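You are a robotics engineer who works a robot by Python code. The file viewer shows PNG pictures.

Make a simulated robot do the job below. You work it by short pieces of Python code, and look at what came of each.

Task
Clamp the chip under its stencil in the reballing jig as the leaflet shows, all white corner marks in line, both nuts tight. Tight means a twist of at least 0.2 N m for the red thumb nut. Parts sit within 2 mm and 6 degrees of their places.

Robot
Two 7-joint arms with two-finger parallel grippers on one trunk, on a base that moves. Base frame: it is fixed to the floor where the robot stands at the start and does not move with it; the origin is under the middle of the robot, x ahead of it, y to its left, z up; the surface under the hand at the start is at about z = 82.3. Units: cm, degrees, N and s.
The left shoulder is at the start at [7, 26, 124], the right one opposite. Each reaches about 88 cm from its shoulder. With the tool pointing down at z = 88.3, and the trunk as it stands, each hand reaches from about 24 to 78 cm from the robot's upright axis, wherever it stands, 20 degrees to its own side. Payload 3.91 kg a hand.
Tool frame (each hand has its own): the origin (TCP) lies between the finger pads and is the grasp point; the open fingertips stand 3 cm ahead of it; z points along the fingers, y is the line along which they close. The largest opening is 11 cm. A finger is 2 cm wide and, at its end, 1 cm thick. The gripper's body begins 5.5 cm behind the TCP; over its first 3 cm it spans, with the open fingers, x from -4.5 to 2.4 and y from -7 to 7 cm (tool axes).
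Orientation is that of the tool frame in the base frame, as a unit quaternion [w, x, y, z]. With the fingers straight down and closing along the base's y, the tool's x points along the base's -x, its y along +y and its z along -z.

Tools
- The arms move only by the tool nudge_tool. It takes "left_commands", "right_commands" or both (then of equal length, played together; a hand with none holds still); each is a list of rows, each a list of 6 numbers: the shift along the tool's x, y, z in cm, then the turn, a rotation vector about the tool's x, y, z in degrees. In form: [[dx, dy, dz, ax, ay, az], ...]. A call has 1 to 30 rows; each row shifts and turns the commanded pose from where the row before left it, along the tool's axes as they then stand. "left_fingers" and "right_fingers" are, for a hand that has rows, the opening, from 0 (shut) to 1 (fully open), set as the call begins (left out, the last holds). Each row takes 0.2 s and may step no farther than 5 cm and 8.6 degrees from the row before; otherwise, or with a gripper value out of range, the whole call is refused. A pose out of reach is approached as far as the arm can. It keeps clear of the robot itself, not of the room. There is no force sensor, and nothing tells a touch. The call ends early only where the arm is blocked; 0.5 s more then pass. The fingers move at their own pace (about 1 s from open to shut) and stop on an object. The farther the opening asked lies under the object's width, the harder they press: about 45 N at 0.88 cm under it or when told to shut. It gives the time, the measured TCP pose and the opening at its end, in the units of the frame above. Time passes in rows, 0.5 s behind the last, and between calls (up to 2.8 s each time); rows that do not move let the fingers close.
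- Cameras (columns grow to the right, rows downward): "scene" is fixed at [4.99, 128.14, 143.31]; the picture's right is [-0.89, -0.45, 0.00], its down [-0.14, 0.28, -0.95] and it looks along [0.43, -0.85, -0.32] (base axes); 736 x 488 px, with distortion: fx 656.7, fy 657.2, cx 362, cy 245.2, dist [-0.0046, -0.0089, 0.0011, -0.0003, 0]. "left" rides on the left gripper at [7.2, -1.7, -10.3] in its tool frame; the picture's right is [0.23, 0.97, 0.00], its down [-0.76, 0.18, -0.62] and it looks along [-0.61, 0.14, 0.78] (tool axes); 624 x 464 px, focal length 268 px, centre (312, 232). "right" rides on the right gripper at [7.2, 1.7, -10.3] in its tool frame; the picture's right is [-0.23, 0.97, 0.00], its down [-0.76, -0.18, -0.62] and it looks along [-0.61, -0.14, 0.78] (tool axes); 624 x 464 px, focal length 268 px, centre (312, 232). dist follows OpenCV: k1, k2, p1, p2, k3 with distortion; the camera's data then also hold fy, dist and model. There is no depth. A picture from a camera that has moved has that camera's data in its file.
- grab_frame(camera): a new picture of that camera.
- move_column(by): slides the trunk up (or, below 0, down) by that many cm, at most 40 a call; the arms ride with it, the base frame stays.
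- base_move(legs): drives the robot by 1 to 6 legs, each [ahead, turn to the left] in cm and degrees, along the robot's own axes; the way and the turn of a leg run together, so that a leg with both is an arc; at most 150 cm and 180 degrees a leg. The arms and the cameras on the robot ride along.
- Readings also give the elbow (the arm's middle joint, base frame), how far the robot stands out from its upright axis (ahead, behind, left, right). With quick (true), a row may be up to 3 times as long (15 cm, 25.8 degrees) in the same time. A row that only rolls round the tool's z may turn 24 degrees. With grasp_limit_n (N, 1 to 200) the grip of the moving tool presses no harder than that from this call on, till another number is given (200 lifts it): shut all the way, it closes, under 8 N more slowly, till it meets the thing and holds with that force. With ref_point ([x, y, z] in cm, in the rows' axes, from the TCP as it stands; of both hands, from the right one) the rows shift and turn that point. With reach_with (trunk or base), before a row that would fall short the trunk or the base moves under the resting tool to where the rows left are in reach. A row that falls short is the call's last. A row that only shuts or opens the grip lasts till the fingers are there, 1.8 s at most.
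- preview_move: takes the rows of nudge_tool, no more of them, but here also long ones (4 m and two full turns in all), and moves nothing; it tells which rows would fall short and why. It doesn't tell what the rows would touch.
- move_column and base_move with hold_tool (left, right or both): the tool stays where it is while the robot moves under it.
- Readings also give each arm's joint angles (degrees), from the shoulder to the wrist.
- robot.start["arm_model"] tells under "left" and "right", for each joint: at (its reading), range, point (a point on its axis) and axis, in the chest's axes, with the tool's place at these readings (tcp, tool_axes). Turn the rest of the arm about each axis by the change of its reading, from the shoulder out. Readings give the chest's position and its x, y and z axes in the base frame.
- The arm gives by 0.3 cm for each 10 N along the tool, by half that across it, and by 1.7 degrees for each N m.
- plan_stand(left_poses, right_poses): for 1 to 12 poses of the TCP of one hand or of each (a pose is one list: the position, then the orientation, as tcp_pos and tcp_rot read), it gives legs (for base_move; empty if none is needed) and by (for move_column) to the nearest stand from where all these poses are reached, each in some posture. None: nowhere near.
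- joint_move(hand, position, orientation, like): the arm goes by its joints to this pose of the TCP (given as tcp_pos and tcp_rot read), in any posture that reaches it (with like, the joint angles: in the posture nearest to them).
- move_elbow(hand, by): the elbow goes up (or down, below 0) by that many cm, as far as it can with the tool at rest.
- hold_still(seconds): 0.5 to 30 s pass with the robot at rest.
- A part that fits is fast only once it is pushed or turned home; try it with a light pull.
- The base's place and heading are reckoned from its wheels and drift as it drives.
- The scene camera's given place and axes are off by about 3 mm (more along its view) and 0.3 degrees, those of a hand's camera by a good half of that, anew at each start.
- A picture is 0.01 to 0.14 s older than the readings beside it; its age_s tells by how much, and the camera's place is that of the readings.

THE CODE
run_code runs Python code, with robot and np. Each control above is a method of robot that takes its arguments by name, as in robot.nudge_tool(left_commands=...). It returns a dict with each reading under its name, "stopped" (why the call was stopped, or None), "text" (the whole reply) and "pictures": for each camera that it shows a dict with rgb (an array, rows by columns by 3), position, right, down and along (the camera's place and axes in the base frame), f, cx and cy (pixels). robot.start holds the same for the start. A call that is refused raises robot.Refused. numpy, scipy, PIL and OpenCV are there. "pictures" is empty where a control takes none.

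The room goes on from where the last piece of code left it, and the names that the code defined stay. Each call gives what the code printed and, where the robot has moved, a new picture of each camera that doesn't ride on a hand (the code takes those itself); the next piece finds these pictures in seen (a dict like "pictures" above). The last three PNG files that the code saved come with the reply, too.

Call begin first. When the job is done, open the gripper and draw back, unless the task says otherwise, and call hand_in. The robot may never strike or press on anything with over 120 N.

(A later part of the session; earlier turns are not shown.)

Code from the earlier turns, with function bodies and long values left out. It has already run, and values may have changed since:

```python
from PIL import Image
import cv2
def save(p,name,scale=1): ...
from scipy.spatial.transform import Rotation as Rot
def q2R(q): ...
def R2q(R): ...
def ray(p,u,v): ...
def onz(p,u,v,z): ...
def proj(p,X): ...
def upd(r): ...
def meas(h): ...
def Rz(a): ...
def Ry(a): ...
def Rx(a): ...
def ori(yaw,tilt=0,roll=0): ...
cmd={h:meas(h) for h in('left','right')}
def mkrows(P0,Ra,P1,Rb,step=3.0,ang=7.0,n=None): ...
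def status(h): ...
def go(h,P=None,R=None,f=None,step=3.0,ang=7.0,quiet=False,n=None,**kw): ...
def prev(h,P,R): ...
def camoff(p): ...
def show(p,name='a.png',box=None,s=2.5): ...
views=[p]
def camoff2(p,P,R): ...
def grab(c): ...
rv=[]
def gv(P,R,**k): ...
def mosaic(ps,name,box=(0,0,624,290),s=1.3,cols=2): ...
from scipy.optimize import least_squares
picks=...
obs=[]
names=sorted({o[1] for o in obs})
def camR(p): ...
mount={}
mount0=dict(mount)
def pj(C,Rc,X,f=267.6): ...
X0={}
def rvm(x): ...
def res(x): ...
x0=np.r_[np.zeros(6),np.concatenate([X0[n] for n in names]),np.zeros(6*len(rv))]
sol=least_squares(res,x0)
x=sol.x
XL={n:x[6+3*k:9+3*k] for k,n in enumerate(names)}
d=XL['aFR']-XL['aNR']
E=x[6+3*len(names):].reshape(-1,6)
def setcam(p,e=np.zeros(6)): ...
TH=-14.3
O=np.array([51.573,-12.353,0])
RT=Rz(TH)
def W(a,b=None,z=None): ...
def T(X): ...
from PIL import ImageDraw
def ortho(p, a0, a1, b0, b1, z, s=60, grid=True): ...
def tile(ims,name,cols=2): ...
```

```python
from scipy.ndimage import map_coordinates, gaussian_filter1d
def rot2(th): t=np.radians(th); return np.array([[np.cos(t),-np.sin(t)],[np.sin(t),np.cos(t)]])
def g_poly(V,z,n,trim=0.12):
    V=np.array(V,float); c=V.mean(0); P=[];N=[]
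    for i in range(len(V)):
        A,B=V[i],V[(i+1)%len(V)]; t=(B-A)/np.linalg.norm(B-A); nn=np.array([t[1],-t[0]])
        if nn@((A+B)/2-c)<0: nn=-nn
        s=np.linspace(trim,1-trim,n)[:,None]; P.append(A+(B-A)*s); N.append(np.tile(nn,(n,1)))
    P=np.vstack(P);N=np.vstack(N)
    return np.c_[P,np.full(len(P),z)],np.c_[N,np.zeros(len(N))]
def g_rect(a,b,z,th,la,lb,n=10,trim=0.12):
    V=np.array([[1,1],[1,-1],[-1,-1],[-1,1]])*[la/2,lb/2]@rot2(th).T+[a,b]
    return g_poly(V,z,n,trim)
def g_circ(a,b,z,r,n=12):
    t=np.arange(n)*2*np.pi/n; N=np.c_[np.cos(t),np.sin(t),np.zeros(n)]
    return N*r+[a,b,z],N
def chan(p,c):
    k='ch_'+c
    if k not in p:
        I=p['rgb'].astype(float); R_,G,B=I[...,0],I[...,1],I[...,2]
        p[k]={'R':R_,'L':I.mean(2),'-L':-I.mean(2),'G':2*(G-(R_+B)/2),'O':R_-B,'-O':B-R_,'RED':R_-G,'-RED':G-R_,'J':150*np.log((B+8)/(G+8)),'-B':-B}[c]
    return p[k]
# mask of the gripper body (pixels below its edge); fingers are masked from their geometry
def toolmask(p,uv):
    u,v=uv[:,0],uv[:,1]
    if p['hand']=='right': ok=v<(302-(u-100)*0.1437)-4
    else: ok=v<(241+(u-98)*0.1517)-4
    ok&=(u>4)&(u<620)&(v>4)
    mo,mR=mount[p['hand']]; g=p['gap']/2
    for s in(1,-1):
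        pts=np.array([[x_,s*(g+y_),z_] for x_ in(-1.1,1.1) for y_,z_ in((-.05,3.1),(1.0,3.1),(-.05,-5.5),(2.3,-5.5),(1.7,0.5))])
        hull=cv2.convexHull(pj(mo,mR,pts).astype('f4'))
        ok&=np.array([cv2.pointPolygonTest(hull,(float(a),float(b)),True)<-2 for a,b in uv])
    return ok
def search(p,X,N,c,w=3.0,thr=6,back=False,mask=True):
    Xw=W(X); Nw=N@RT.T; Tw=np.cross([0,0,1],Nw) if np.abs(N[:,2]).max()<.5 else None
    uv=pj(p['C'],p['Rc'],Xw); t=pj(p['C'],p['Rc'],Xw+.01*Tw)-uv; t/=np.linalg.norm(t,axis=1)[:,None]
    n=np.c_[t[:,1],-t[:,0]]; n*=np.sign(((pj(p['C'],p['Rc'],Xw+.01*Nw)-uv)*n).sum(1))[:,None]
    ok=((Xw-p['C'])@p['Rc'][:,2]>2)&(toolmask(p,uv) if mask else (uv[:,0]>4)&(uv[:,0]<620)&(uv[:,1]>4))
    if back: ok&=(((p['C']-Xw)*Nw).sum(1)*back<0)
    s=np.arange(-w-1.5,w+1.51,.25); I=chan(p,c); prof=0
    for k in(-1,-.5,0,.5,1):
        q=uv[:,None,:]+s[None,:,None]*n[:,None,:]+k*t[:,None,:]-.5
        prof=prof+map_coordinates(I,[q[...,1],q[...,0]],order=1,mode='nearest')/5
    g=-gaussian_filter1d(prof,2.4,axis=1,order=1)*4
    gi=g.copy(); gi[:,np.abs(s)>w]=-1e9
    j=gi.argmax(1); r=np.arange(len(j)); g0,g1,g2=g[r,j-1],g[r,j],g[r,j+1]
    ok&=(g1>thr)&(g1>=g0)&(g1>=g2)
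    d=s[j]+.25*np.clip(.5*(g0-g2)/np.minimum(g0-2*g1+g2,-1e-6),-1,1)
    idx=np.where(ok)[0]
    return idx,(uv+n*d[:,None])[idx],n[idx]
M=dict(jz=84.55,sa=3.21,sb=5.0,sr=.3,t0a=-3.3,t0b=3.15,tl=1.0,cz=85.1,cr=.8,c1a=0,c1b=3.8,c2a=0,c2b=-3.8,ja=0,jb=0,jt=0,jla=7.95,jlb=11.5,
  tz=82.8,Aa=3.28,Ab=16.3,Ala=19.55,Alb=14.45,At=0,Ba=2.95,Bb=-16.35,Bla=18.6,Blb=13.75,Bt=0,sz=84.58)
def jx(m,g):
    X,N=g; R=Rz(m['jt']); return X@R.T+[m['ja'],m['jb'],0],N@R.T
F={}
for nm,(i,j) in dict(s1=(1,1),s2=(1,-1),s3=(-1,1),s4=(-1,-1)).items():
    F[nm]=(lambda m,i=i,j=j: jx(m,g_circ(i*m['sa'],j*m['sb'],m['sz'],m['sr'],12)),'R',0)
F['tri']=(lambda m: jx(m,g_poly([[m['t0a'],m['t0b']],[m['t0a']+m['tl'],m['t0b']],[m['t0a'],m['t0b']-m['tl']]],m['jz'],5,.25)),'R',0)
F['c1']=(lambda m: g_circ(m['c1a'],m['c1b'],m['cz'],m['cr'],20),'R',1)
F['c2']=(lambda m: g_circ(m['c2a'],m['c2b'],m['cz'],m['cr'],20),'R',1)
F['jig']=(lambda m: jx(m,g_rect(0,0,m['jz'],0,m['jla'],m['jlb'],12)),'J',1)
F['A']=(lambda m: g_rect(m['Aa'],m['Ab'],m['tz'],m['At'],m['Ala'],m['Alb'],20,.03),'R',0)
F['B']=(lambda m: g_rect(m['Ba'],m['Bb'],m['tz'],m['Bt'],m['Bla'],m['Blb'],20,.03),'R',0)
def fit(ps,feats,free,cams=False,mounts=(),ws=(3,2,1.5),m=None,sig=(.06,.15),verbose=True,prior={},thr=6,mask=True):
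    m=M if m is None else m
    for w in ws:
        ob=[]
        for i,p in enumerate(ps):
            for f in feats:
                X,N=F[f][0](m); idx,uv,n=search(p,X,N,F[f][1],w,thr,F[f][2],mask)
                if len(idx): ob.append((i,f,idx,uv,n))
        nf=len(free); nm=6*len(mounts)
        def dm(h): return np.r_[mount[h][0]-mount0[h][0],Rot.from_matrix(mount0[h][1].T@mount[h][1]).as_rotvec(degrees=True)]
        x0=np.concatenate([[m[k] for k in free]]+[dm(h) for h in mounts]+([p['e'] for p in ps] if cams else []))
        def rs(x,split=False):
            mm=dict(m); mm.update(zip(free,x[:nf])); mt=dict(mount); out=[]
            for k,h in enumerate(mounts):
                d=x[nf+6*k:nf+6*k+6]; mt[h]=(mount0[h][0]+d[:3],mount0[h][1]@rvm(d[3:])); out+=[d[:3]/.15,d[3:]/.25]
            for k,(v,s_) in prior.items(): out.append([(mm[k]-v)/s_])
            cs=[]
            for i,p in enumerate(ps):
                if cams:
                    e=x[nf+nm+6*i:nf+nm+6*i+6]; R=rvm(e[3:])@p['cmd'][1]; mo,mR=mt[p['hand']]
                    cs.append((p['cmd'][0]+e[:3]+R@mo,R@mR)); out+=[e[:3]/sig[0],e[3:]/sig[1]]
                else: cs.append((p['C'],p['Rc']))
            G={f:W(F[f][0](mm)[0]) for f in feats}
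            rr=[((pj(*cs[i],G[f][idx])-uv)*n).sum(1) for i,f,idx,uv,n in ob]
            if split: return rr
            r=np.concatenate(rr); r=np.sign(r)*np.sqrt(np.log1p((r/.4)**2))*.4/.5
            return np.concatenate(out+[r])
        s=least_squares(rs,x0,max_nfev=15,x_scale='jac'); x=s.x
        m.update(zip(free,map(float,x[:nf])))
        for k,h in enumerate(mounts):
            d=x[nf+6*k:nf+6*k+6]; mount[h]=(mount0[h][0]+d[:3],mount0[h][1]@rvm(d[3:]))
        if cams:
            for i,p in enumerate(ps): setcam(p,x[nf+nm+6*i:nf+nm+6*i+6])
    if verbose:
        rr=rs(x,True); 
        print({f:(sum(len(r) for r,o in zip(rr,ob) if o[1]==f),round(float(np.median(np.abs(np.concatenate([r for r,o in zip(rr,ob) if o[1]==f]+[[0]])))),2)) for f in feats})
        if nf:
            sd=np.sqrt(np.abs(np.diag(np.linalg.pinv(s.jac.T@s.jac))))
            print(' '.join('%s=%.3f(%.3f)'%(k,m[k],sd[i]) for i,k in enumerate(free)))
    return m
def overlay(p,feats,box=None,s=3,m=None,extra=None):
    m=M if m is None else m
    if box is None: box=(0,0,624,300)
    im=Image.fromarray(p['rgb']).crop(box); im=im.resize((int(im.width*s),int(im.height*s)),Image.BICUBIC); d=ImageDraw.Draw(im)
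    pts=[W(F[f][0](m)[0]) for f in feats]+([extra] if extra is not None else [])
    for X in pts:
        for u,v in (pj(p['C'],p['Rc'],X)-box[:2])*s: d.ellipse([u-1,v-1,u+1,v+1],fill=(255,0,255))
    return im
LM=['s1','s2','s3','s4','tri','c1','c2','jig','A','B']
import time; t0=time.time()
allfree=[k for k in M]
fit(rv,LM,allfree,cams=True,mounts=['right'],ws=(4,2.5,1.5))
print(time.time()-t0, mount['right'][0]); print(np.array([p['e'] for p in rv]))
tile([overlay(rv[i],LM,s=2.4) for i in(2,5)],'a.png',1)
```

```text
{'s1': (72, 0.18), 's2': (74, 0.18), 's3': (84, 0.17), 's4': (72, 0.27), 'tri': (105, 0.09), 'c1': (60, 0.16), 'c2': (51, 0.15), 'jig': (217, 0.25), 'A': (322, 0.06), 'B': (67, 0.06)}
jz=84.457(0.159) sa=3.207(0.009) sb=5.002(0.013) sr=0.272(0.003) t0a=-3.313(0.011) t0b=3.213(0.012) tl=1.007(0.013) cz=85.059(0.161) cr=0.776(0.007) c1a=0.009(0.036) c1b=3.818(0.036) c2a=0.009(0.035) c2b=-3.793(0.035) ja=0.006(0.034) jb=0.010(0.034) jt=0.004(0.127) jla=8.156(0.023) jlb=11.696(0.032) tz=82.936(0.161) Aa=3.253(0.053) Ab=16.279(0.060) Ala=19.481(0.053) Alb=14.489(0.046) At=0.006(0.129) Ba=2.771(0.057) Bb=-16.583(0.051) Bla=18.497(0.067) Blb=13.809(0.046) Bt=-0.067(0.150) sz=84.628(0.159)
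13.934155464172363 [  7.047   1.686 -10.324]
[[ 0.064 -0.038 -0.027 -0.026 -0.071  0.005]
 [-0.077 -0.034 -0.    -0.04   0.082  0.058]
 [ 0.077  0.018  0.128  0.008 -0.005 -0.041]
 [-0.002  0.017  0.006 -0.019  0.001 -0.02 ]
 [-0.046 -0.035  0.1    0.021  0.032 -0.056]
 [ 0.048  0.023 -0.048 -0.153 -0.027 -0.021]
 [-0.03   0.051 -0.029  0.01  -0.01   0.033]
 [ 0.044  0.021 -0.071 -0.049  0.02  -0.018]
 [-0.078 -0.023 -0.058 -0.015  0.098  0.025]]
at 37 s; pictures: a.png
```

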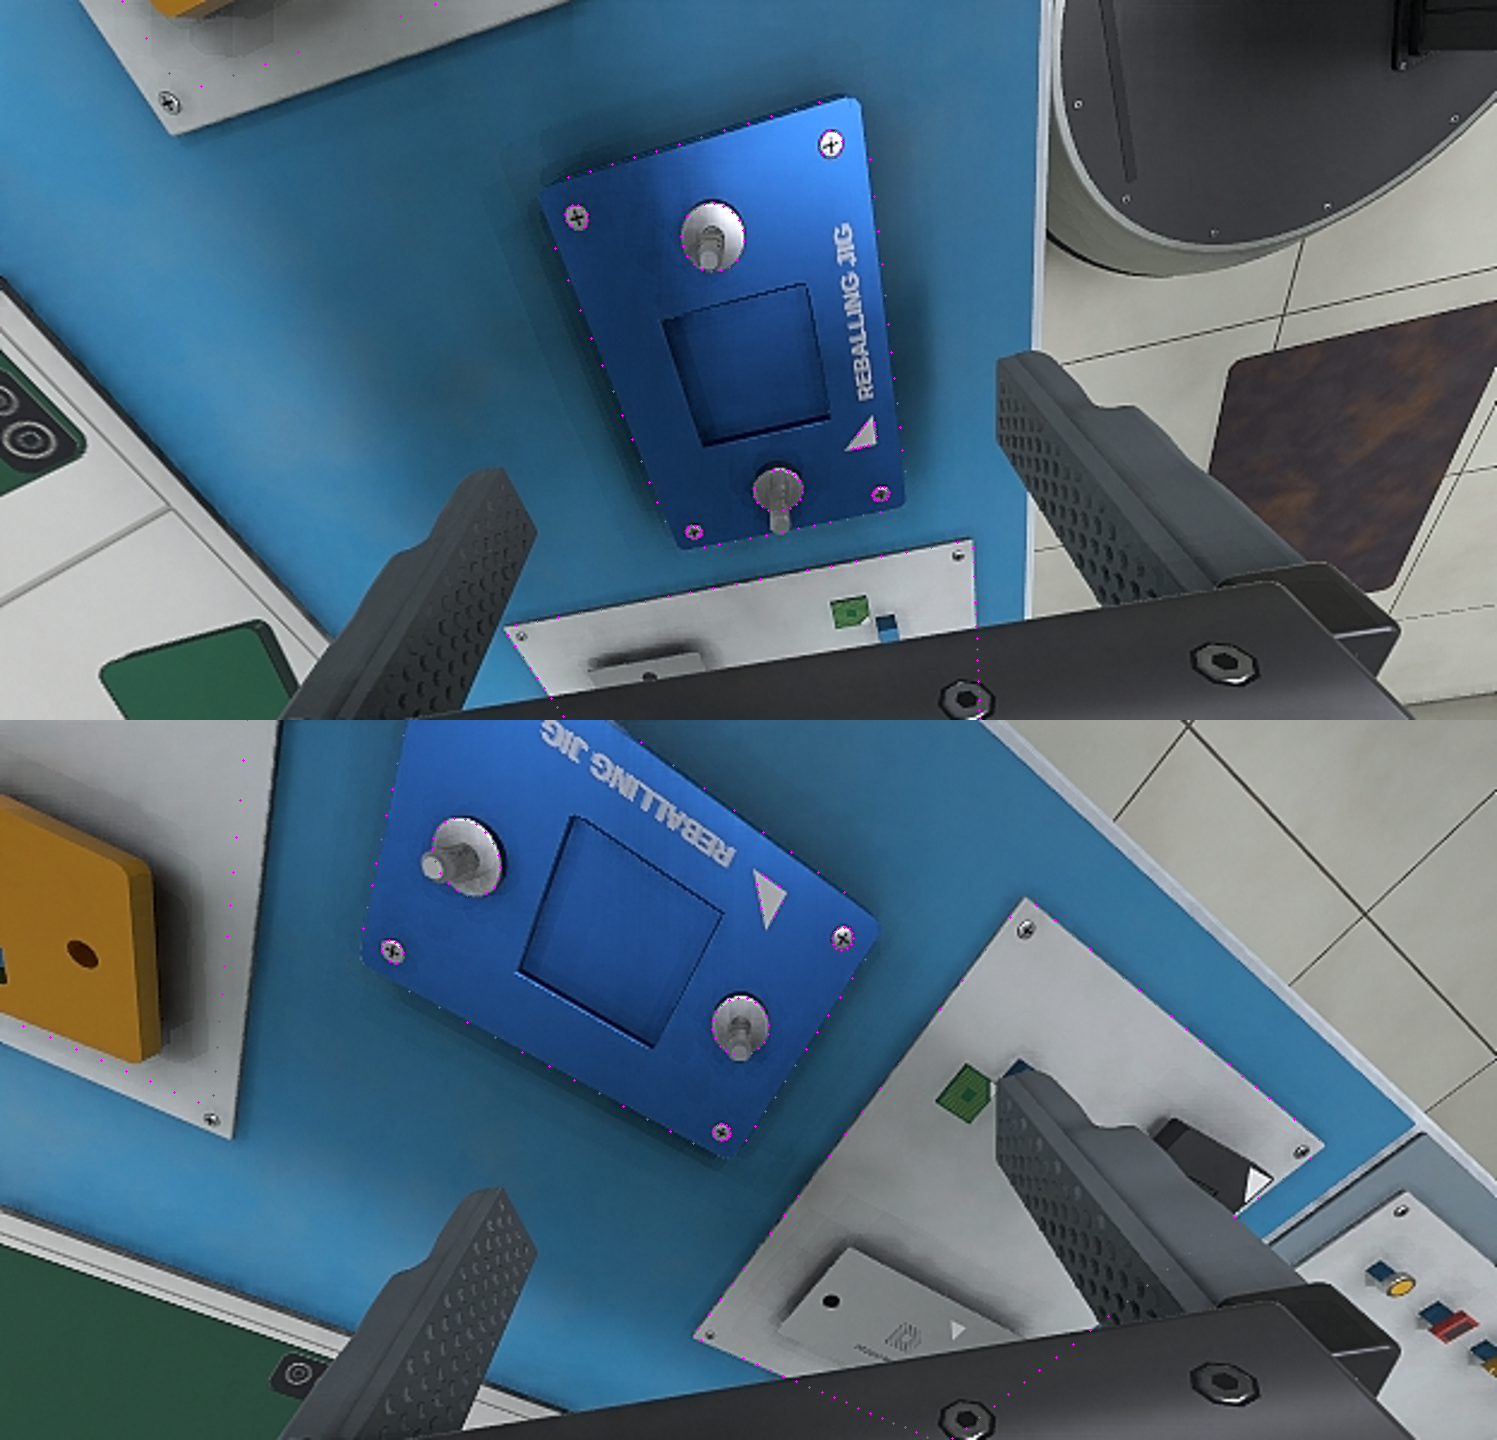

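```python
M.update(Ba=3.25,Bb=-16.3,Bla=19.48,Blb=14.49,Bt=0)
LM=['s1','s2','s3','s4','tri','c1','c2','A','B']
for p in (rv[0],rv[1]): setcam(p)
fit(rv[:2],LM,[],cams=True,ws=(6,4,2))
for p in views: fit([p],LM,[],cams=True,ws=(7,4,2),sig=(.3,.5)); print(p['e'])
lfree=['jz','sa','sb','sr','t0a','t0b','tl','cz','cr','c1a','c1b','c2a','c2b','ja','jb','jt','tz','Aa','Ab','Ala','Alb','At','Ba','Bb','Bla','Blb','Bt','sz']
fit(rv+views,LM,lfree,cams=True,mounts=['right','left'],ws=(2.5,1.5))
print(mount['right'][0],mount['left'][0]); print(np.array([p['e'] for p in rv+views]))
```

```text
{'s1': (0, 0.0), 's2': (23, 0.19), 's3': (12, 0.16), 's4': (24, 0.18), 'tri': (15, 0.06), 'c1': (3, 0.12), 'c2': (0, 0.0), 'A': (8, 0.03), 'B': (108, 0.12)}
{'s1': (12, 0.1), 's2': (7, 0.18), 's3': (0, 0.0), 's4': (0, 0.0), 'tri': (0, 0.0), 'c1': (8, 0.05), 'c2': (0, 0.0), 'A': (50, 0.04), 'B': (6, 0.08)}
[ 0.132  0.033  0.179  0.16   0.168 -0.007]
{'s1': (0, 0.0), 's2': (12, 0.28), 's3': (12, 0.21), 's4': (0, 0.0), 'tri': (15, 0.12), 'c1': (9, 0.21), 'c2': (3, 0.07), 'A': (56, 0.06), 'B': (2, 0.05)}
[ 0.152  0.115  0.277  0.227 -0.172 -0.019]
{'s1': (8, 0.25), 's2': (11, 0.37), 's3': (12, 0.3), 's4': (0, 0.0), 'tri': (15, 0.19), 'c1': (8, 0.22), 'c2': (9, 0.29), 'A': (71, 0.1), 'B': (17, 0.22)}
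[ 0.226  0.116  0.267 -0.058 -0.062  0.094]
{'s1': (12, 0.26), 's2': (2, 0.43), 's3': (12, 0.19), 's4': (0, 0.0), 'tri': (5, 0.14), 'c1': (8, 0.06), 'c2': (3, 0.08), 'A': (54, 0.05), 'B': (11, 0.04)}
[0.259 0.034 0.294 0.195 0.075 0.017]
{'s1': (12, 0.11), 's2': (0, 0.0), 's3': (12, 0.21), 's4': (0, 0.0), 'tri': (15, 0.13), 'c1': (8, 0.11), 'c2': (3, 0.04), 'A': (42, 0.04), 'B': (0, 0.0)}
[ 0.254  0.133  0.323  0.347 -0.008 -0.085]
{'s1': (12, 0.11), 's2': (0, 0.0), 's3': (10, 0.16), 's4': (0, 0.0), 'tri': (11, 0.07), 'c1': (5, 0.16), 'c2': (0, 0.0), 'A': (62, 0.05), 'B': (0, 0.0)}
[ 0.381  0.266  0.287  0.177 -0.041  0.093]
{'s1': (131, 0.16), 's2': (102, 0.2), 's3': (143, 0.2), 's4': (72, 0.29), 'tri': (168, 0.08), 'c1': (108, 0.11), 'c2': (70, 0.13), 'A': (661, 0.06), 'B': (225, 0.06)}
jz=84.203(0.089) sa=3.202(0.007) sb=4.999(0.010) sr=0.274(0.002) t0a=-3.306(0.009) t0b=3.209(0.009) tl=1.022(0.011) cz=84.745(0.090) cr=0.782(0.005) c1a=-0.100(0.027) c1b=3.776(0.026) c2a=-0.071(0.030) c2b=-3.828(0.030) ja=-0.093(0.027) jb=-0.029(0.027) jt=0.206(0.095) tz=82.662(0.090) Aa=3.090(0.034) Ab=16.210(0.036) Ala=19.440(0.039) Alb=14.446(0.030) At=0.201(0.094) Ba=3.208(0.044) Bb=-16.258(0.046) Bla=19.457(0.041) Blb=14.456(0.031) Bt=0.211(0.100) sz=84.338(0.089)
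[  7.046   1.726 -10.029] [  7.16   -1.647 -10.204]
[[ 0.077 -0.102 -0.042 -0.044  0.042 -0.024]
 [-0.042 -0.017 -0.026 -0.064  0.148  0.075]
 [ 0.053  0.003  0.138 -0.014 -0.039 -0.046]
 [-0.049  0.002  0.001 -0.006 -0.005 -0.025]
 [-0.114 -0.057  0.095 -0.021  0.068 -0.049]
 [-0.015 -0.036 -0.065 -0.191 -0.104  0.006]
 [-0.076  0.087 -0.032  0.072  0.026  0.047]
 [-0.055  0.081 -0.054 -0.06   0.12   0.014]
 [-0.091 -0.03  -0.062 -0.02   0.077  0.029]
 [-0.015 -0.077 -0.099  0.026  0.038 -0.008]
 [ 0.055 -0.01   0.013  0.077 -0.107 -0.045]
 [ 0.098 -0.015  0.036 -0.045 -0.174  0.077]
 [ 0.067 -0.065  0.027 -0.067  0.025 -0.007]
 [ 0.007  0.078  0.053  0.152  0.001 -0.039]
 [ 0.1    0.161  0.018  0.153 -0.015  0.109]]
at 37 s; pictures: none, as the robot has not moved
```

```python
for h,vs in (('right',rv),('left',views)):
    off=np.mean([p['tcp']-p['cmd'][0] for p in vs],0); ro=np.mean([Rot.from_matrix(p['R']@p['cmd'][1].T).as_rotvec(degrees=True) for p in vs],0)
    print(h,off,ro,np.std([p['tcp']-p['cmd'][0] for p in vs],0))
    for p in vs:
        p['cmd']=(p['cmd'][0]+off,rvm(ro)@p['cmd'][1]); setcam(p,p['e']-np.r_[off,ro])
    cmd[h]=(cmd[h][0]+off,rvm(ro)@cmd[h][1])
    o=np.mean([camoff2(p,*p['cmd'])[0] for p in vs],0); r_=np.mean([camoff2(p,*p['cmd'])[1] for p in vs],0)
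    print(o,r_)
    mount0[h]=(np.array([7.2,1.7 if h=='right' else -1.7,-10.3]),rvm(r_))
fit(rv+views,LM,lfree,cams=True,mounts=['right','left'],ws=(2,1.5))
print(mount['right'][0],mount['left'][0]); print(np.array([p['e'] for p in rv+views]))
print(np.array([p['P']-p['tcp'] for p in rv+views]))
```

```text
right [ 0.    -0.079 -0.133] [-0.133  0.033  0.024] [0.116 0.074 0.084]
[  7.22    1.611 -10.445] [-27.31  -34.586  98.749]
left [ 0.18  -0.035 -0.083] [0.15  0.002 0.119] [0.084 0.087 0.104]
[  7.255  -1.737 -10.344] [-32.504 -25.919  73.78 ]
{'s1': (128, 0.16), 's2': (105, 0.2), 's3': (143, 0.2), 's4': (72, 0.31), 'tri': (167, 0.09), 'c1': (107, 0.12), 'c2': (69, 0.14), 'A': (660, 0.06), 'B': (227, 0.06)}
jz=84.147(0.089) sa=3.207(0.007) sb=5.006(0.010) sr=0.275(0.002) t0a=-3.312(0.009) t0b=3.213(0.009) tl=1.024(0.011) cz=84.689(0.090) cr=0.783(0.005) c1a=-0.018(0.027) c1b=3.730(0.026) c2a=-0.003(0.030) c2b=-3.885(0.030) ja=-0.017(0.027) jb=-0.081(0.027) jt=0.114(0.095) tz=82.601(0.090) Aa=3.198(0.034) Ab=16.179(0.036) Ala=19.471(0.039) Alb=14.471(0.030) At=0.107(0.094) Ba=3.264(0.044) Bb=-16.343(0.046) Bla=19.496(0.041) Blb=14.483(0.031) Bt=0.117(0.100) sz=84.282(0.089)
[  7.052   1.702 -10.121] [  7.219  -1.661 -10.265]
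[[ 0.069 -0.076 -0.032  0.054  0.084 -0.033]
 [-0.054 -0.033 -0.022 -0.061  0.158  0.068]
 [ 0.064  0.009  0.138  0.003 -0.038 -0.047]
 [-0.022  0.019 -0.     0.005 -0.006 -0.022]
 [-0.077 -0.035  0.091  0.023  0.043 -0.05 ]
 [ 0.013  0.006 -0.066 -0.1   -0.075  0.008]
 [-0.041  0.065 -0.031  0.091 -0.048  0.043]
 [ 0.016  0.054 -0.054  0.022 -0.     0.016]
 [-0.083 -0.022 -0.053 -0.003  0.071  0.029]
 [-0.049 -0.053 -0.102  0.024  0.097 -0.019]
 [ 0.005  0.023  0.001  0.077 -0.061 -0.052]
 [ 0.06   0.011  0.04  -0.162 -0.1    0.108]
 [ 0.039 -0.083  0.018 -0.078  0.001 -0.025]
 [-0.022  0.014  0.057  0.082 -0.016 -0.094]
 [ 0.082  0.102  0.014  0.086 -0.061  0.07 ]]
[[-0.071 -0.065  0.015]
 [ 0.096  0.158  0.005]
 [ 0.034  0.    -0.065]
 [ 0.148 -0.04   0.046]
 [-0.027 -0.034  0.008]
 [-0.197 -0.013 -0.029]
 [-0.011  0.006  0.026]
 [-0.014 -0.015  0.023]
 [-0.073 -0.011 -0.057]
 [ 0.081 -0.018  0.104]
 [ 0.035 -0.002  0.027]
 [ 0.08  -0.024  0.027]
 [ 0.049  0.062 -0.095]
 [-0.062  0.039  0.043]
 [-0.068 -0.043 -0.079]]
at 37 s; pictures: none, as the robot has not moved
```

```python
def px(pre,m,g):
    X,N=g; R=Rz(m[pre+'t']); return X@R.T+[m[pre+'a'],m[pre+'b'],m[pre+'z']],N@R.T
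M.update(ha=-2.4,hb=19.6,hz=83.7,ht=5,hl=4.0,hta=-1.9,htb=1.9,htl=1.1,
         ka=-1.5,kb=11.55,kz=82.72,kt=0,kl=1.48,
         na=7.9,nb=16.2,nz=83.4,nt=0,nla=5,nlb=9.7,nr=.34,ns=3.8,
         fa=8.1,fb=-15.6,fz=83.9,ft=4,fla=5.6,flb=10.2,fr=.34,fs=3.8,fw=3.8,
         ua=.45,ub=-14.7,uz=83.8,ut=0,va=-1.85,vb=-19.8,vz=83.8,vt=0,ur=1.27,uh=.35)
F['h']=(lambda m: px('h',m,g_rect(0,0,0,0,m['hl'],m['hl'],12)),'-L',1)
F['htri']=(lambda m: px('h',m,g_poly([[m['hta'],m['htb']],[m['hta']+m['htl'],m['htb']],[m['hta'],m['htb']-m['htl']]],0,5,.25)),'L',0)
F['k']=(lambda m: px('k',m,g_rect(0,0,0,0,m['kl'],m['kl'],8,.12)),'G',0)
F['n1']=(lambda m: px('n',m,g_circ(0,m['ns'],0,m['nr'],16)),'-L',0)
F['n2']=(lambda m: px('n',m,g_circ(0,-m['ns'],0,m['nr'],16)),'-L',0)
F['f']=(lambda m: px('f',m,g_rect(0,0,0,0,m['fla'],m['flb'],12)),'O',1)
F['f1']=(lambda m: px('f',m,g_circ(0,m['fs'],0,m['fr'],16)),'-L',0)
F['f2']=(lambda m: px('f',m,g_circ(0,-m['fs'],0,m['fr'],16)),'-L',0)
F['fw']=(lambda m: px('f',m,g_rect(0,0,0,0,m['fw'],m['fw'],8,.15)),'-L',0)
F['u']=(lambda m: px('u',m,g_circ(0,0,0,m['ur'],36)),'RED',1)
F['v']=(lambda m: px('v',m,g_circ(0,0,0,m['ur'],36)),'RED',1)
F['uh']=(lambda m: px('u',m,g_circ(0,0,0,m['uh'],16)),'-L',0)
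F['vh']=(lambda m: px('v',m,g_circ(0,0,0,m['uh'],16)),'-L',0)
allv=rv+views
fit(allv,['h','htri'],['ha','hb','hz','ht'],ws=(8,5,3)); fit(allv,['h','htri'],['ha','hb','hz','ht','hl','hta','htb','htl'],ws=(3,2,1.5))
fit(allv,['k'],['ka','kb','kz','kt','kl'],ws=(4,2,1.5))
fit(allv,['n1','n2'],['na','nb','nz','nt'],ws=(5,4,3)); fit(allv,['n1','n2'],['na','nb','nz','nt','nr','ns'],ws=(2,1.5))
fit(allv,['f','f1','f2','fw'],['fa','fb','fz','ft'],ws=(6,4,3)); fit(allv,['f','f1','f2','fw'],['fa','fb','fz','ft','fla','flb','fr','fs','fw'],ws=(3,2,1.5))
fit(allv,['u','uh','v','vh'],['ua','ub','uz','va','vb','vz','ur','uh'],ws=(6,4,2,1.5))
PF=['h','htri','k','n1','n2','f','f1','f2','fw','u','uh','v','vh']
tile([overlay(rv[i],PF,s=2.4) for i in(4,1)],'a.png',1)
```

```text
{'h': (187, 0.16), 'htri': (93, 0.18)}
ha=-2.725(0.004) hb=19.350(0.005) hz=84.426(0.007) ht=5.242(0.144)
{'h': (186, 0.16), 'htri': (93, 0.09)}
ha=-2.720(0.004) hb=19.345(0.006) hz=84.420(0.008) ht=5.123(0.190) hl=4.014(0.008) hta=-1.907(0.009) htb=1.903(0.011) htl=1.019(0.013)
{'k': (395, 0.1)}
ka=-1.502(0.003) kb=11.478(0.003) kz=82.739(0.007) kt=0.141(0.377) kl=1.450(0.005)
{'n1': (90, 0.25), 'n2': (184, 0.27)}
na=7.464(0.007) nb=16.142(0.005) nz=83.606(0.010) nt=0.112(0.076)
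{'n1': (90, 0.11), 'n2': (184, 0.16)}
na=7.456(0.006) nb=16.140(0.005) nz=83.609(0.009) nt=0.158(0.067) nr=0.320(0.003) ns=3.802(0.004)
{'f': (66, 0.81), 'f1': (64, 0.12), 'f2': (32, 0.07), 'fw': (64, 0.18)}
fa=7.778(0.006) fb=-15.855(0.005) fz=84.341(0.009) ft=4.056(0.083)
{'f': (66, 0.09), 'f1': (63, 0.07), 'f2': (32, 0.09), 'fw': (64, 0.08)}
fa=7.773(0.006) fb=-15.858(0.004) fz=84.351(0.009) ft=4.064(0.080) fla=5.602(0.021) flb=10.002(0.018) fr=0.334(0.004) fs=3.801(0.006) fw=3.773(0.010)
{'u': (47, 0.1), 'uh': (48, 0.21), 'v': (44, 0.16), 'vh': (32, 0.28)}
ua=0.451(0.005) ub=-14.882(0.006) uz=84.137(0.012) va=-1.836(0.006) vb=-19.923(0.005) vz=84.190(0.031) ur=1.268(0.005) uh=0.349(0.004)
at 37 s; pictures: a.png
```

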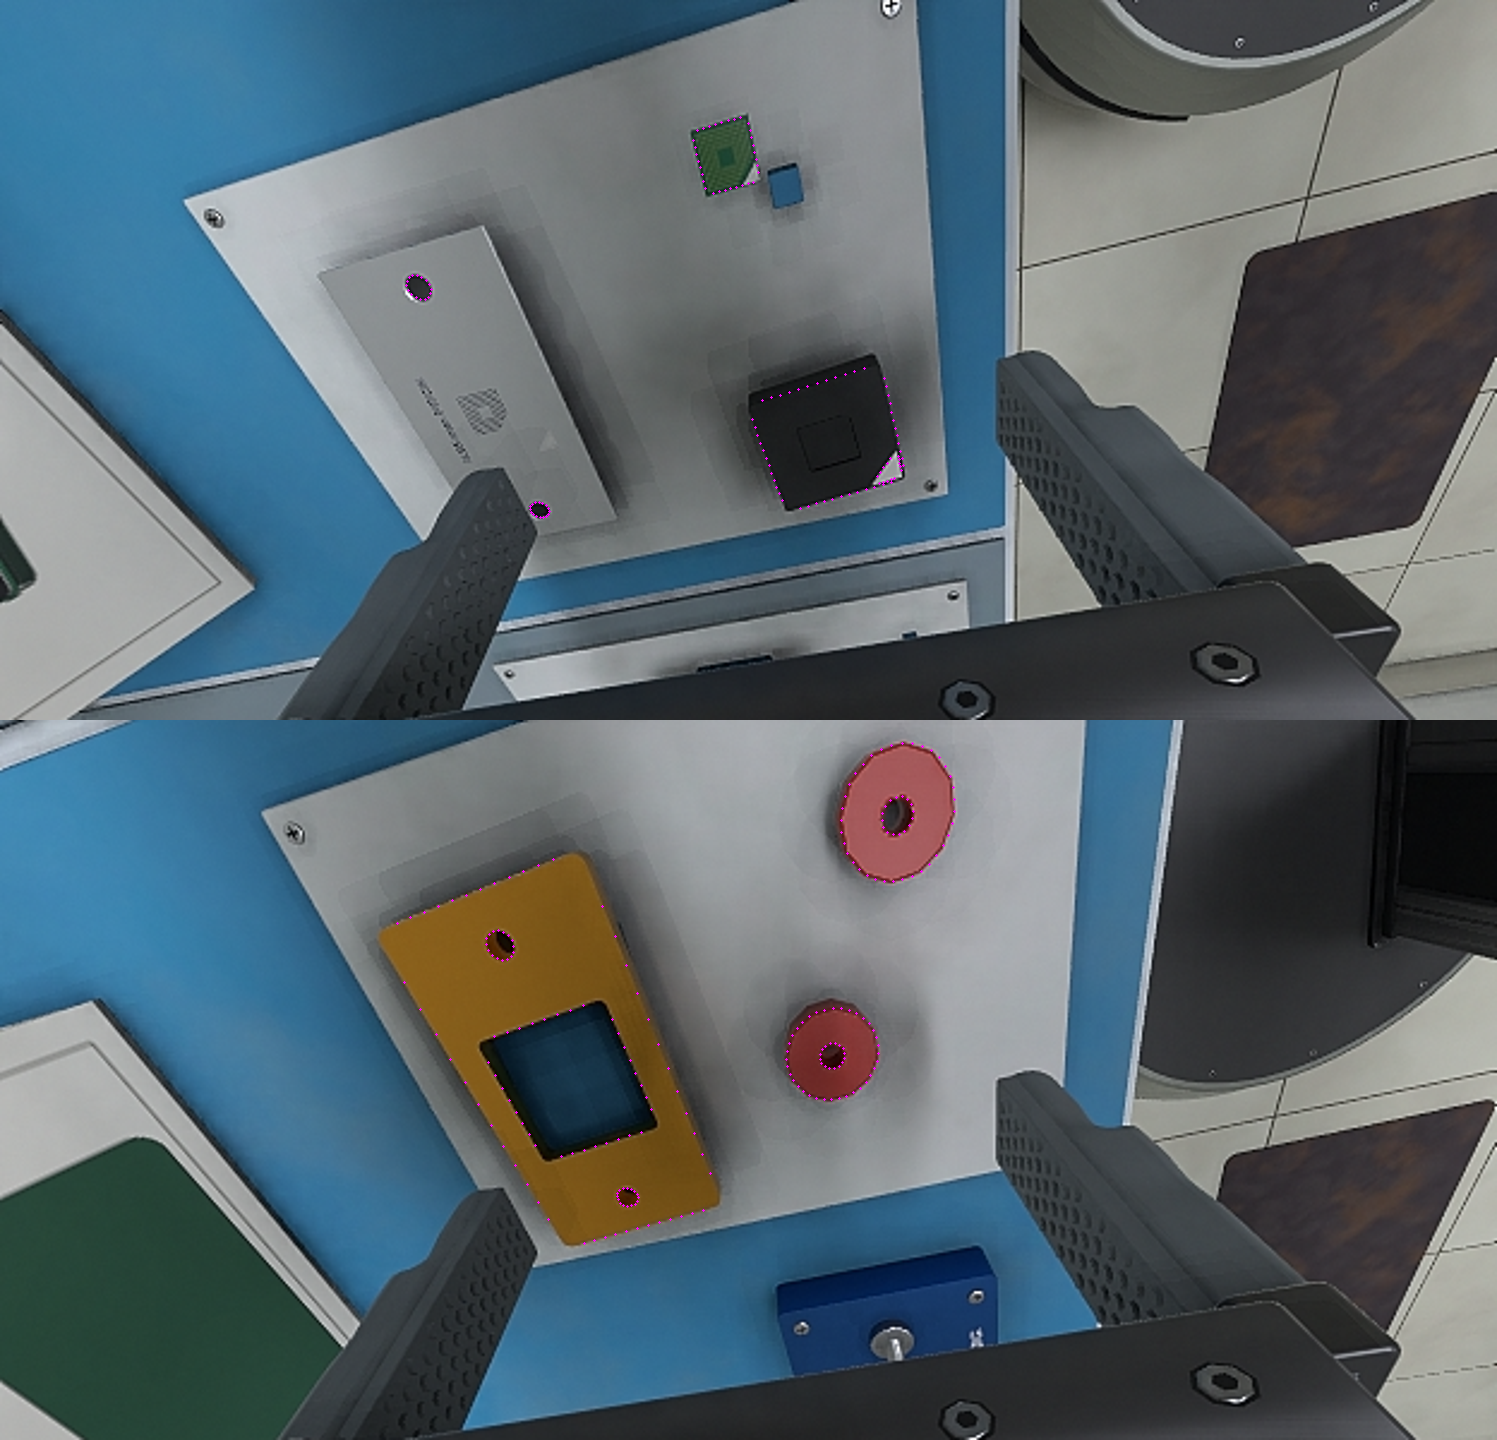

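```python
def oT(yaw,tilt=0,roll=0): return ori(TH+yaw,tilt,roll)
def goT(h,a,b,z,yaw,tilt=0,roll=0,**k): return go(h,W(a,b,z),oT(yaw,tilt,roll),**k)
def look(h,feats=None,ws=(5,3,1.5),v=True):
    p=grab(h); setcam(p); fit([p],feats or LM,[],cams=True,ws=ws,sig=(.12,.25),verbose=False)
    if v: print(h,'vis pose T',T(p['P']),'e(T)',p['e'][:3]@RT,'rot',p['e'][3:]@RT,'gap',p['gap'])
    return p
prev('left',W(-2.7,31,91),oT(-90,40))
goT('left',-2.7,33,94,-90,40)
goT('right',-2.72,19.35,91,90,f=5.2/11)
goT('left',-2.7,30,90,-90,40)
pr=look('right'); pl=look('left')
tile([overlay(pr,LM+['h'],s=2.4),overlay(pl,LM+['h'],s=2.4)],'a.png',1)
```

```text
every row is in reach
left t 38.8 pos [57.19 20.3  94.19] err [0.082 0.009 0.19 ] rot err(base) [ 0.051 -0.255 -0.389] gap 11.03 j [93.5, 35.9, -116.7, 80.2, -40.9, 39.8, 40.8] stopped None
right t 40.7 pos [53.61  7.21 91.15] err [-0.107  0.141  0.15 ] rot err(base) [-0.09  -0.07  -0.081] gap 5.23 j [95.3, -16.8, -118.9, 62.6, -64.7, 18.0, 96.5] stopped None
left t 41.6 pos [56.48 17.69 90.32] err [0.113 0.306 0.32 ] rot err(base) [-0.039 -0.139 -0.347] gap 11.03 j [88.3, 33.3, -115.4, 79.5, -38.4, 35.4, 41.6] stopped None
right vis pose T [-2.793 19.363 91.02 ] e(T) [-0.073  0.013  0.02 ] rot [ 0.042 -0.071 -0.025] gap 5.23
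left vis pose T [-2.706 30.067 90.18 ] e(T) [-0.006  0.067  0.18 ] rot [ 0.047 -0.331 -0.107] gap 11.03
at 42 s; pictures: scene, a.png
```

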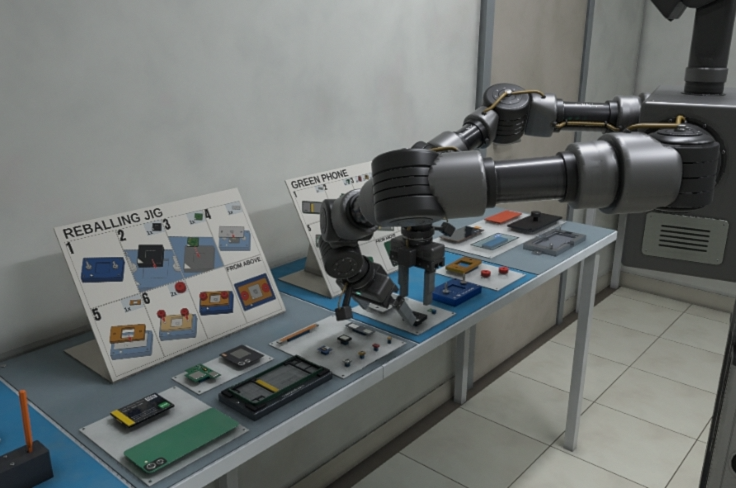

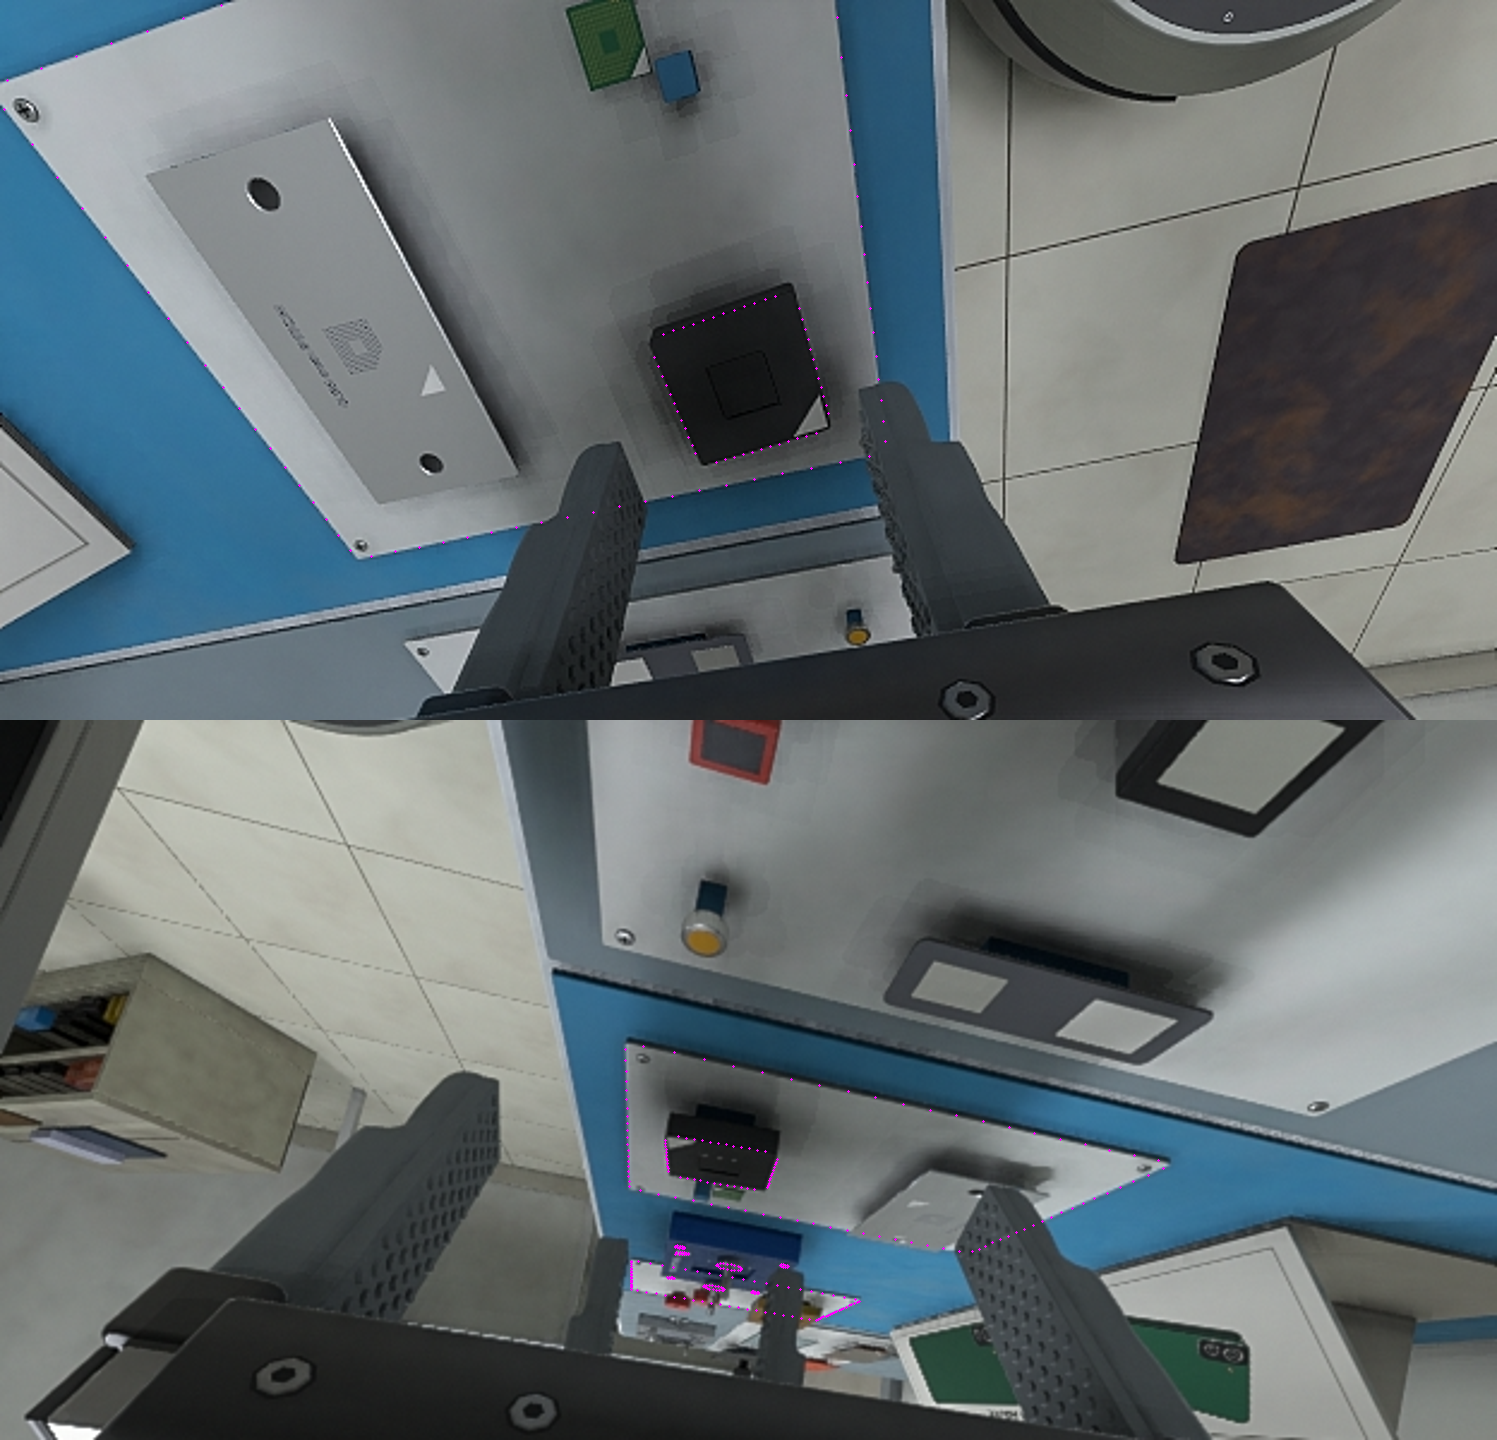

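```python
TIP=3.0
def fingerpts(P,R,gap,tip=None):
    tip=TIP if tip is None else tip
    L=[]
    for s in(1,-1):
        for x_ in(-1,1):
            for t in np.linspace(0,1,5): L.append([x_,s*(gap/2+t),tip]); 
            for t in np.linspace(0,3,7): L.append([x_,s*(gap/2),tip-t])
        for t in np.linspace(-1,1,5): L.append([t,s*gap/2,tip])
    return P+np.array(L)@R.T
def zoom(p,Xw,half=(70,45),s=8,feats=(),extra=None,flip=False):
    u,v=pj(p['C'],p['Rc'],Xw)[0]; box=(int(u-half[0]),int(v-half[1]),int(u+half[0]),int(v+half[1]))
    im=overlay(p,feats,box,s,extra=extra)
    return im.rotate(180) if flip else im
fp=fingerpts(pr['P'],pr['Rt'],pr['gap']); tipc=pr['P']+pr['Rt']@[0,0,2.5]
tile([zoom(pr,tipc,(90,45),8,extra=fp),zoom(pl,tipc,(90,45),8,extra=fp,flip=True)],'a.png',1)
pr0=rv[2]; fp0=fingerpts(pr0['P'],pr0['Rt'],pr0['gap'])
tile([zoom(pr0,pr0['P']+pr0['Rt']@[0,s*6,2.5],(45,45),8,extra=fp0) for s in(-1,1)],'b.png',2)
```

```text
at 42 s; pictures: a.png, b.png
```

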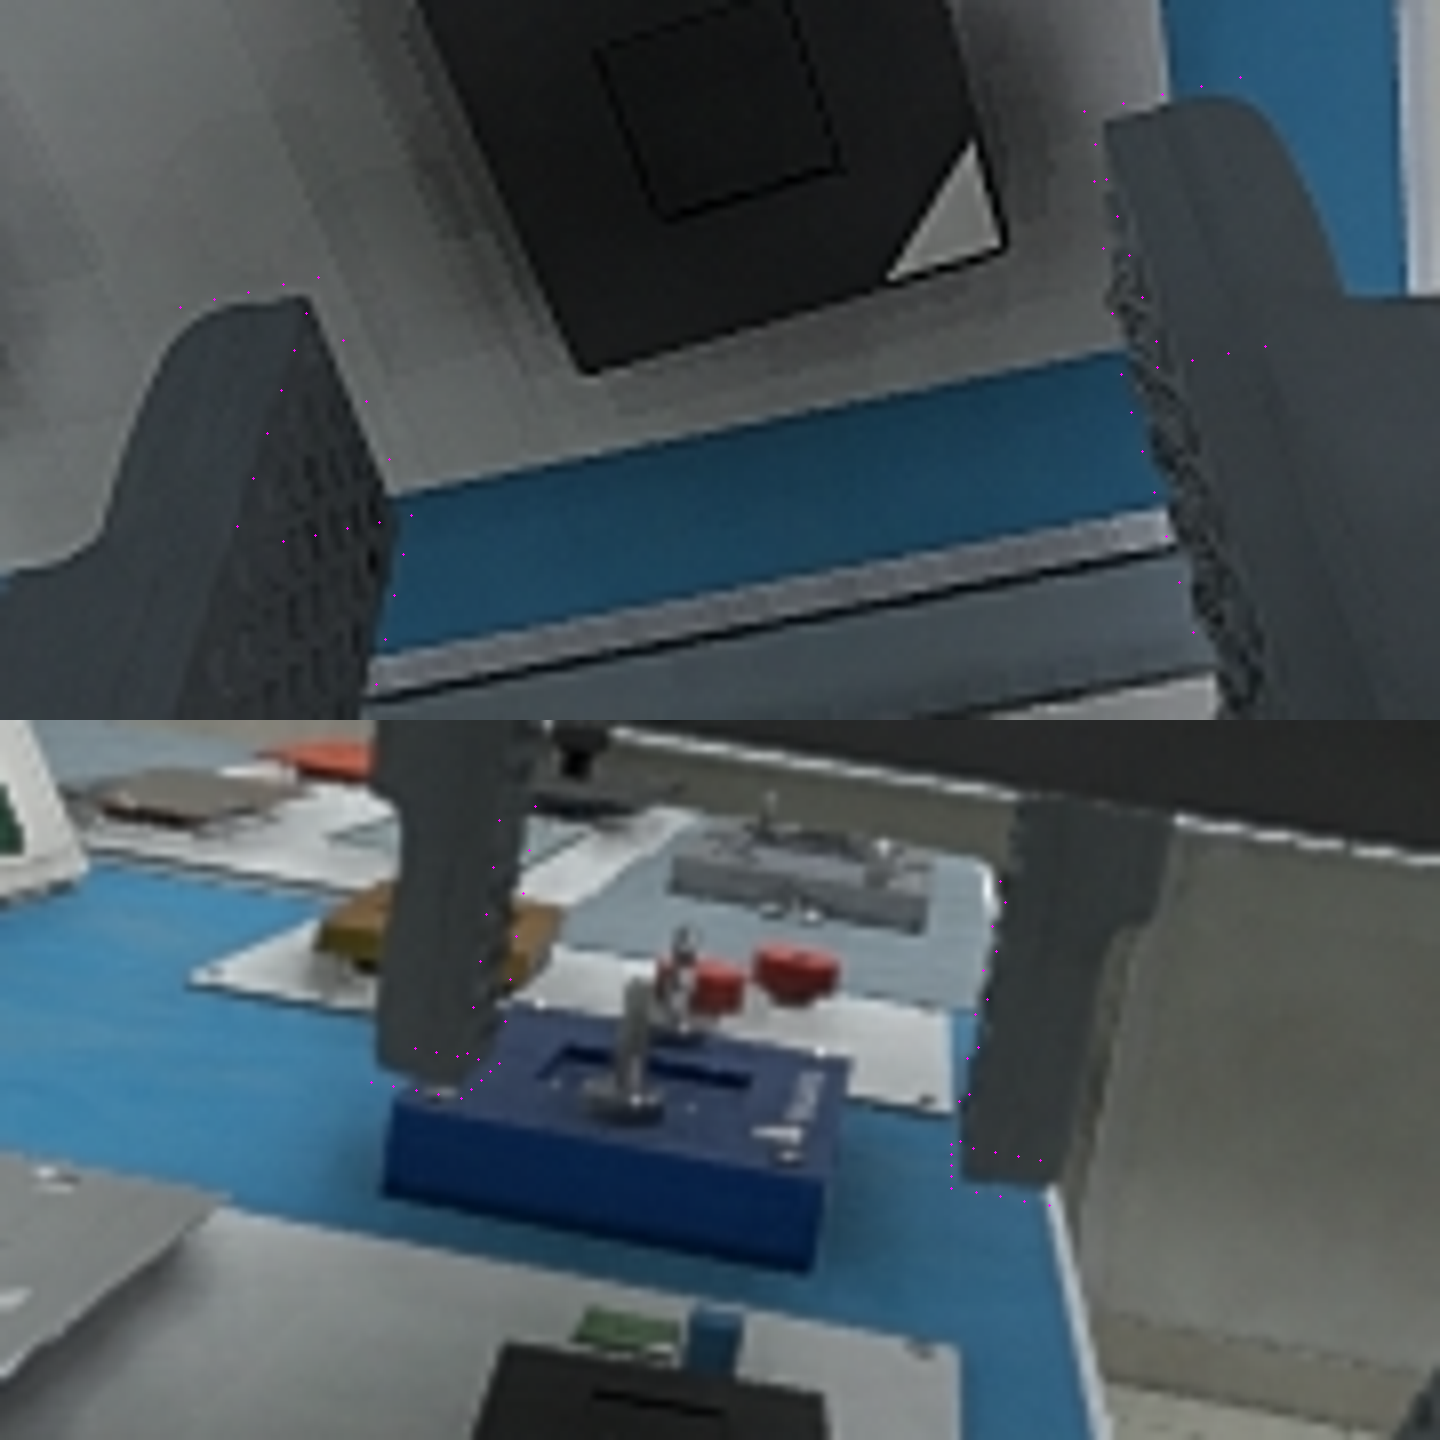

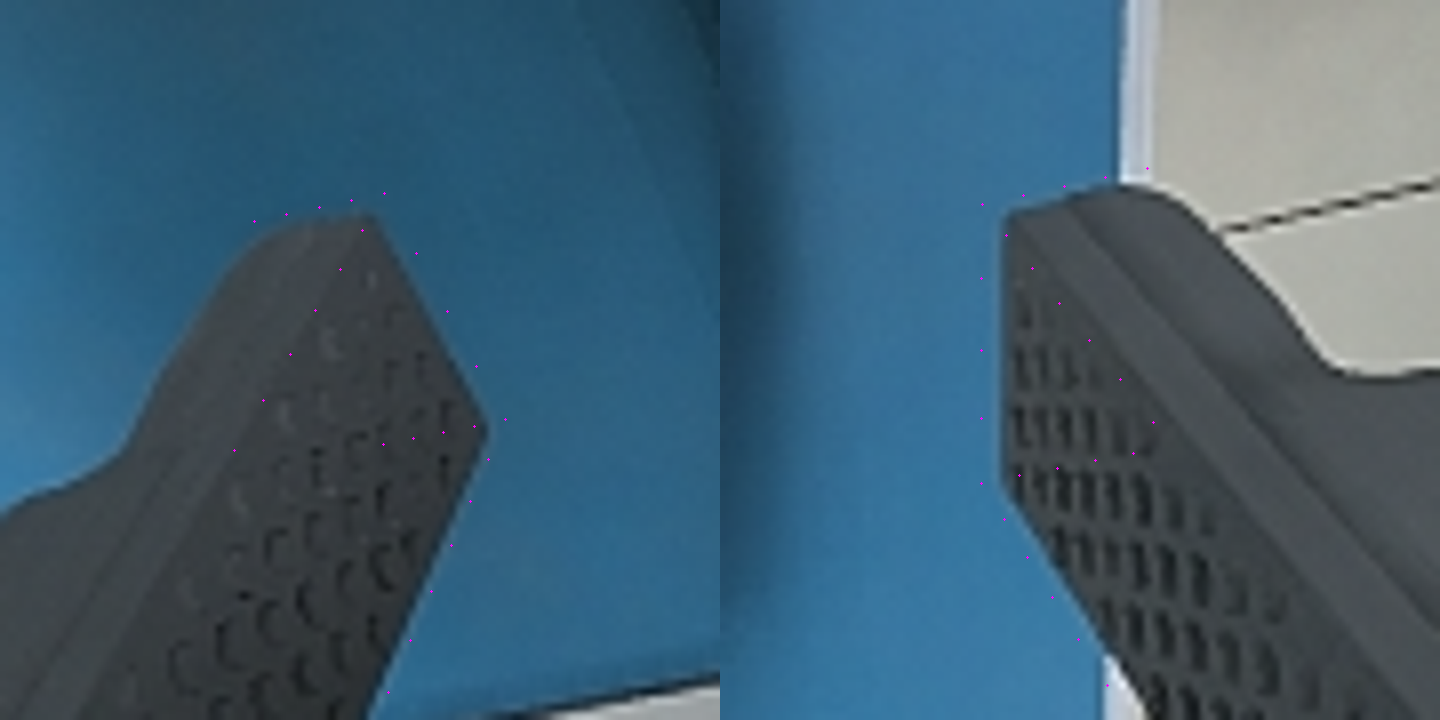

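```python
def boxof(p,Xw,half):
    u,v=pj(p['C'],p['Rc'],Xw)[0]; return np.array([int(u-half[0]),int(v-half[1])])
b1=boxof(pr,tipc,(90,45)); b2=boxof(pl,tipc,(90,45))
b3=boxof(pr0,pr0['P']+pr0['Rt']@[0,-6,2.5],(45,45)); b4=boxof(pr0,pr0['P']+pr0['Rt']@[0,6,2.5],(45,45))
fo=[(pr,pr,1,-1,b1+np.array([306,295])/8),(pr,pr,-1,-1,b1+np.array([399,517])/8),(pr,pr,1,1,b1+np.array([1102,121])/8),
(pr0,pr0,1,-1,b3+np.array([374,213])/8),(pr0,pr0,-1,-1,b3+np.array([488,430])/8),(pr0,pr0,1,1,b4+np.array([283,214])/8),(pr0,pr0,-1,1,b4+np.array([282,487])/8),
(pl,pr,-1,1,b2+np.array([1440-962,720-(1180-720)])/8),(pl,pr,-1,-1,b2+np.array([1440-460,720-(1092-720)])/8)]
def rs(x):
    x0_,y0,z0,w,dg,rz=x
    return np.concatenate([pj(c['C'],c['Rc'],p['P']+p['Rt']@(np.array([x0_,y0,z0])+Rz(rz)@[sx*w,sy*(p['gap']/2+dg),0]))[0]-uv for c,p,sx,sy,uv in fo])
s=least_squares(rs,[0,0,3,1,0,0]); print(s.x,s.fun, np.sqrt(np.diag(np.linalg.inv(s.jac.T@s.jac)))*.4)
```

```text
[-0.015  0.008  2.903  0.959  0.089 -0.051] [ 0.182 -0.091 -0.042  0.71   0.101  0.161 -0.043 -0.305  0.327 -0.354 -0.071  0.113 -0.134 -0.468 -0.115 -0.022  0.532  0.491] [0.013 0.008 0.02  0.009 0.01  0.112]
at 42 s; pictures: none, as the robot has not moved
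```

```python
TIP=2.90
M.update(pa=0,pb=0,pl=4.1,pz=83.8,stz=86.5,str_=.22,st1a=0,st1b=3.73,st2a=0,st2b=-3.88,hth=1.0,hpl=1.65)
F['pt']=(lambda m: jx(m,g_rect(m['pa'],m['pb'],m['jz'],0,m['pl'],m['pl'],10)),'-B',1)
F['pf']=(lambda m: jx(m,g_rect(m['pa'],m['pb'],m['pz'],0,m['pl'],m['pl'],10)),'L',1)
near=[rv[i] for i in(2,3,5,6,7,8)]+[views[i] for i in(1,2,4)]
fit(near,['pt','pf'],['pa','pb','pl','pz'],ws=(2,1.5,1),thr=3)
def overlayX(p,X,half=(45,45),s=8,feats=(),flip=False,c=None):
    Xw=W(X); return zoom(p,Xw.mean(0) if c is None else W(c),half,s,feats,extra=Xw,flip=flip)
ims=[]
for p in (rv[2],rv[5],rv[6],rv[7],views[1],views[2]):
    for b_ in(M['c1b'],):
        X=np.vstack([g_circ(-.01,b_,86.5,.25,8)[0],g_circ(-.01,b_,M['cz'],.3,8)[0]])
        ims.append(overlayX(p,X,(30,30),8))
tile(ims,'a.png',3)
X=np.vstack([px('h',M,g_rect(0,0,dz,0,4,4,6,0))[0] for dz in(0,-1)])
tile([overlayX(pl,X,(50,35),8,flip=True),overlayX(views[2],X,(50,35),8,flip=True)],'b.png',2)
```

```text
{'pt': (217, 0.34), 'pf': (197, 0.12)}
pa=-0.011(0.004) pb=0.002(0.003) pl=4.056(0.006) pz=83.751(0.008)
at 42 s; pictures: a.png, b.png
```

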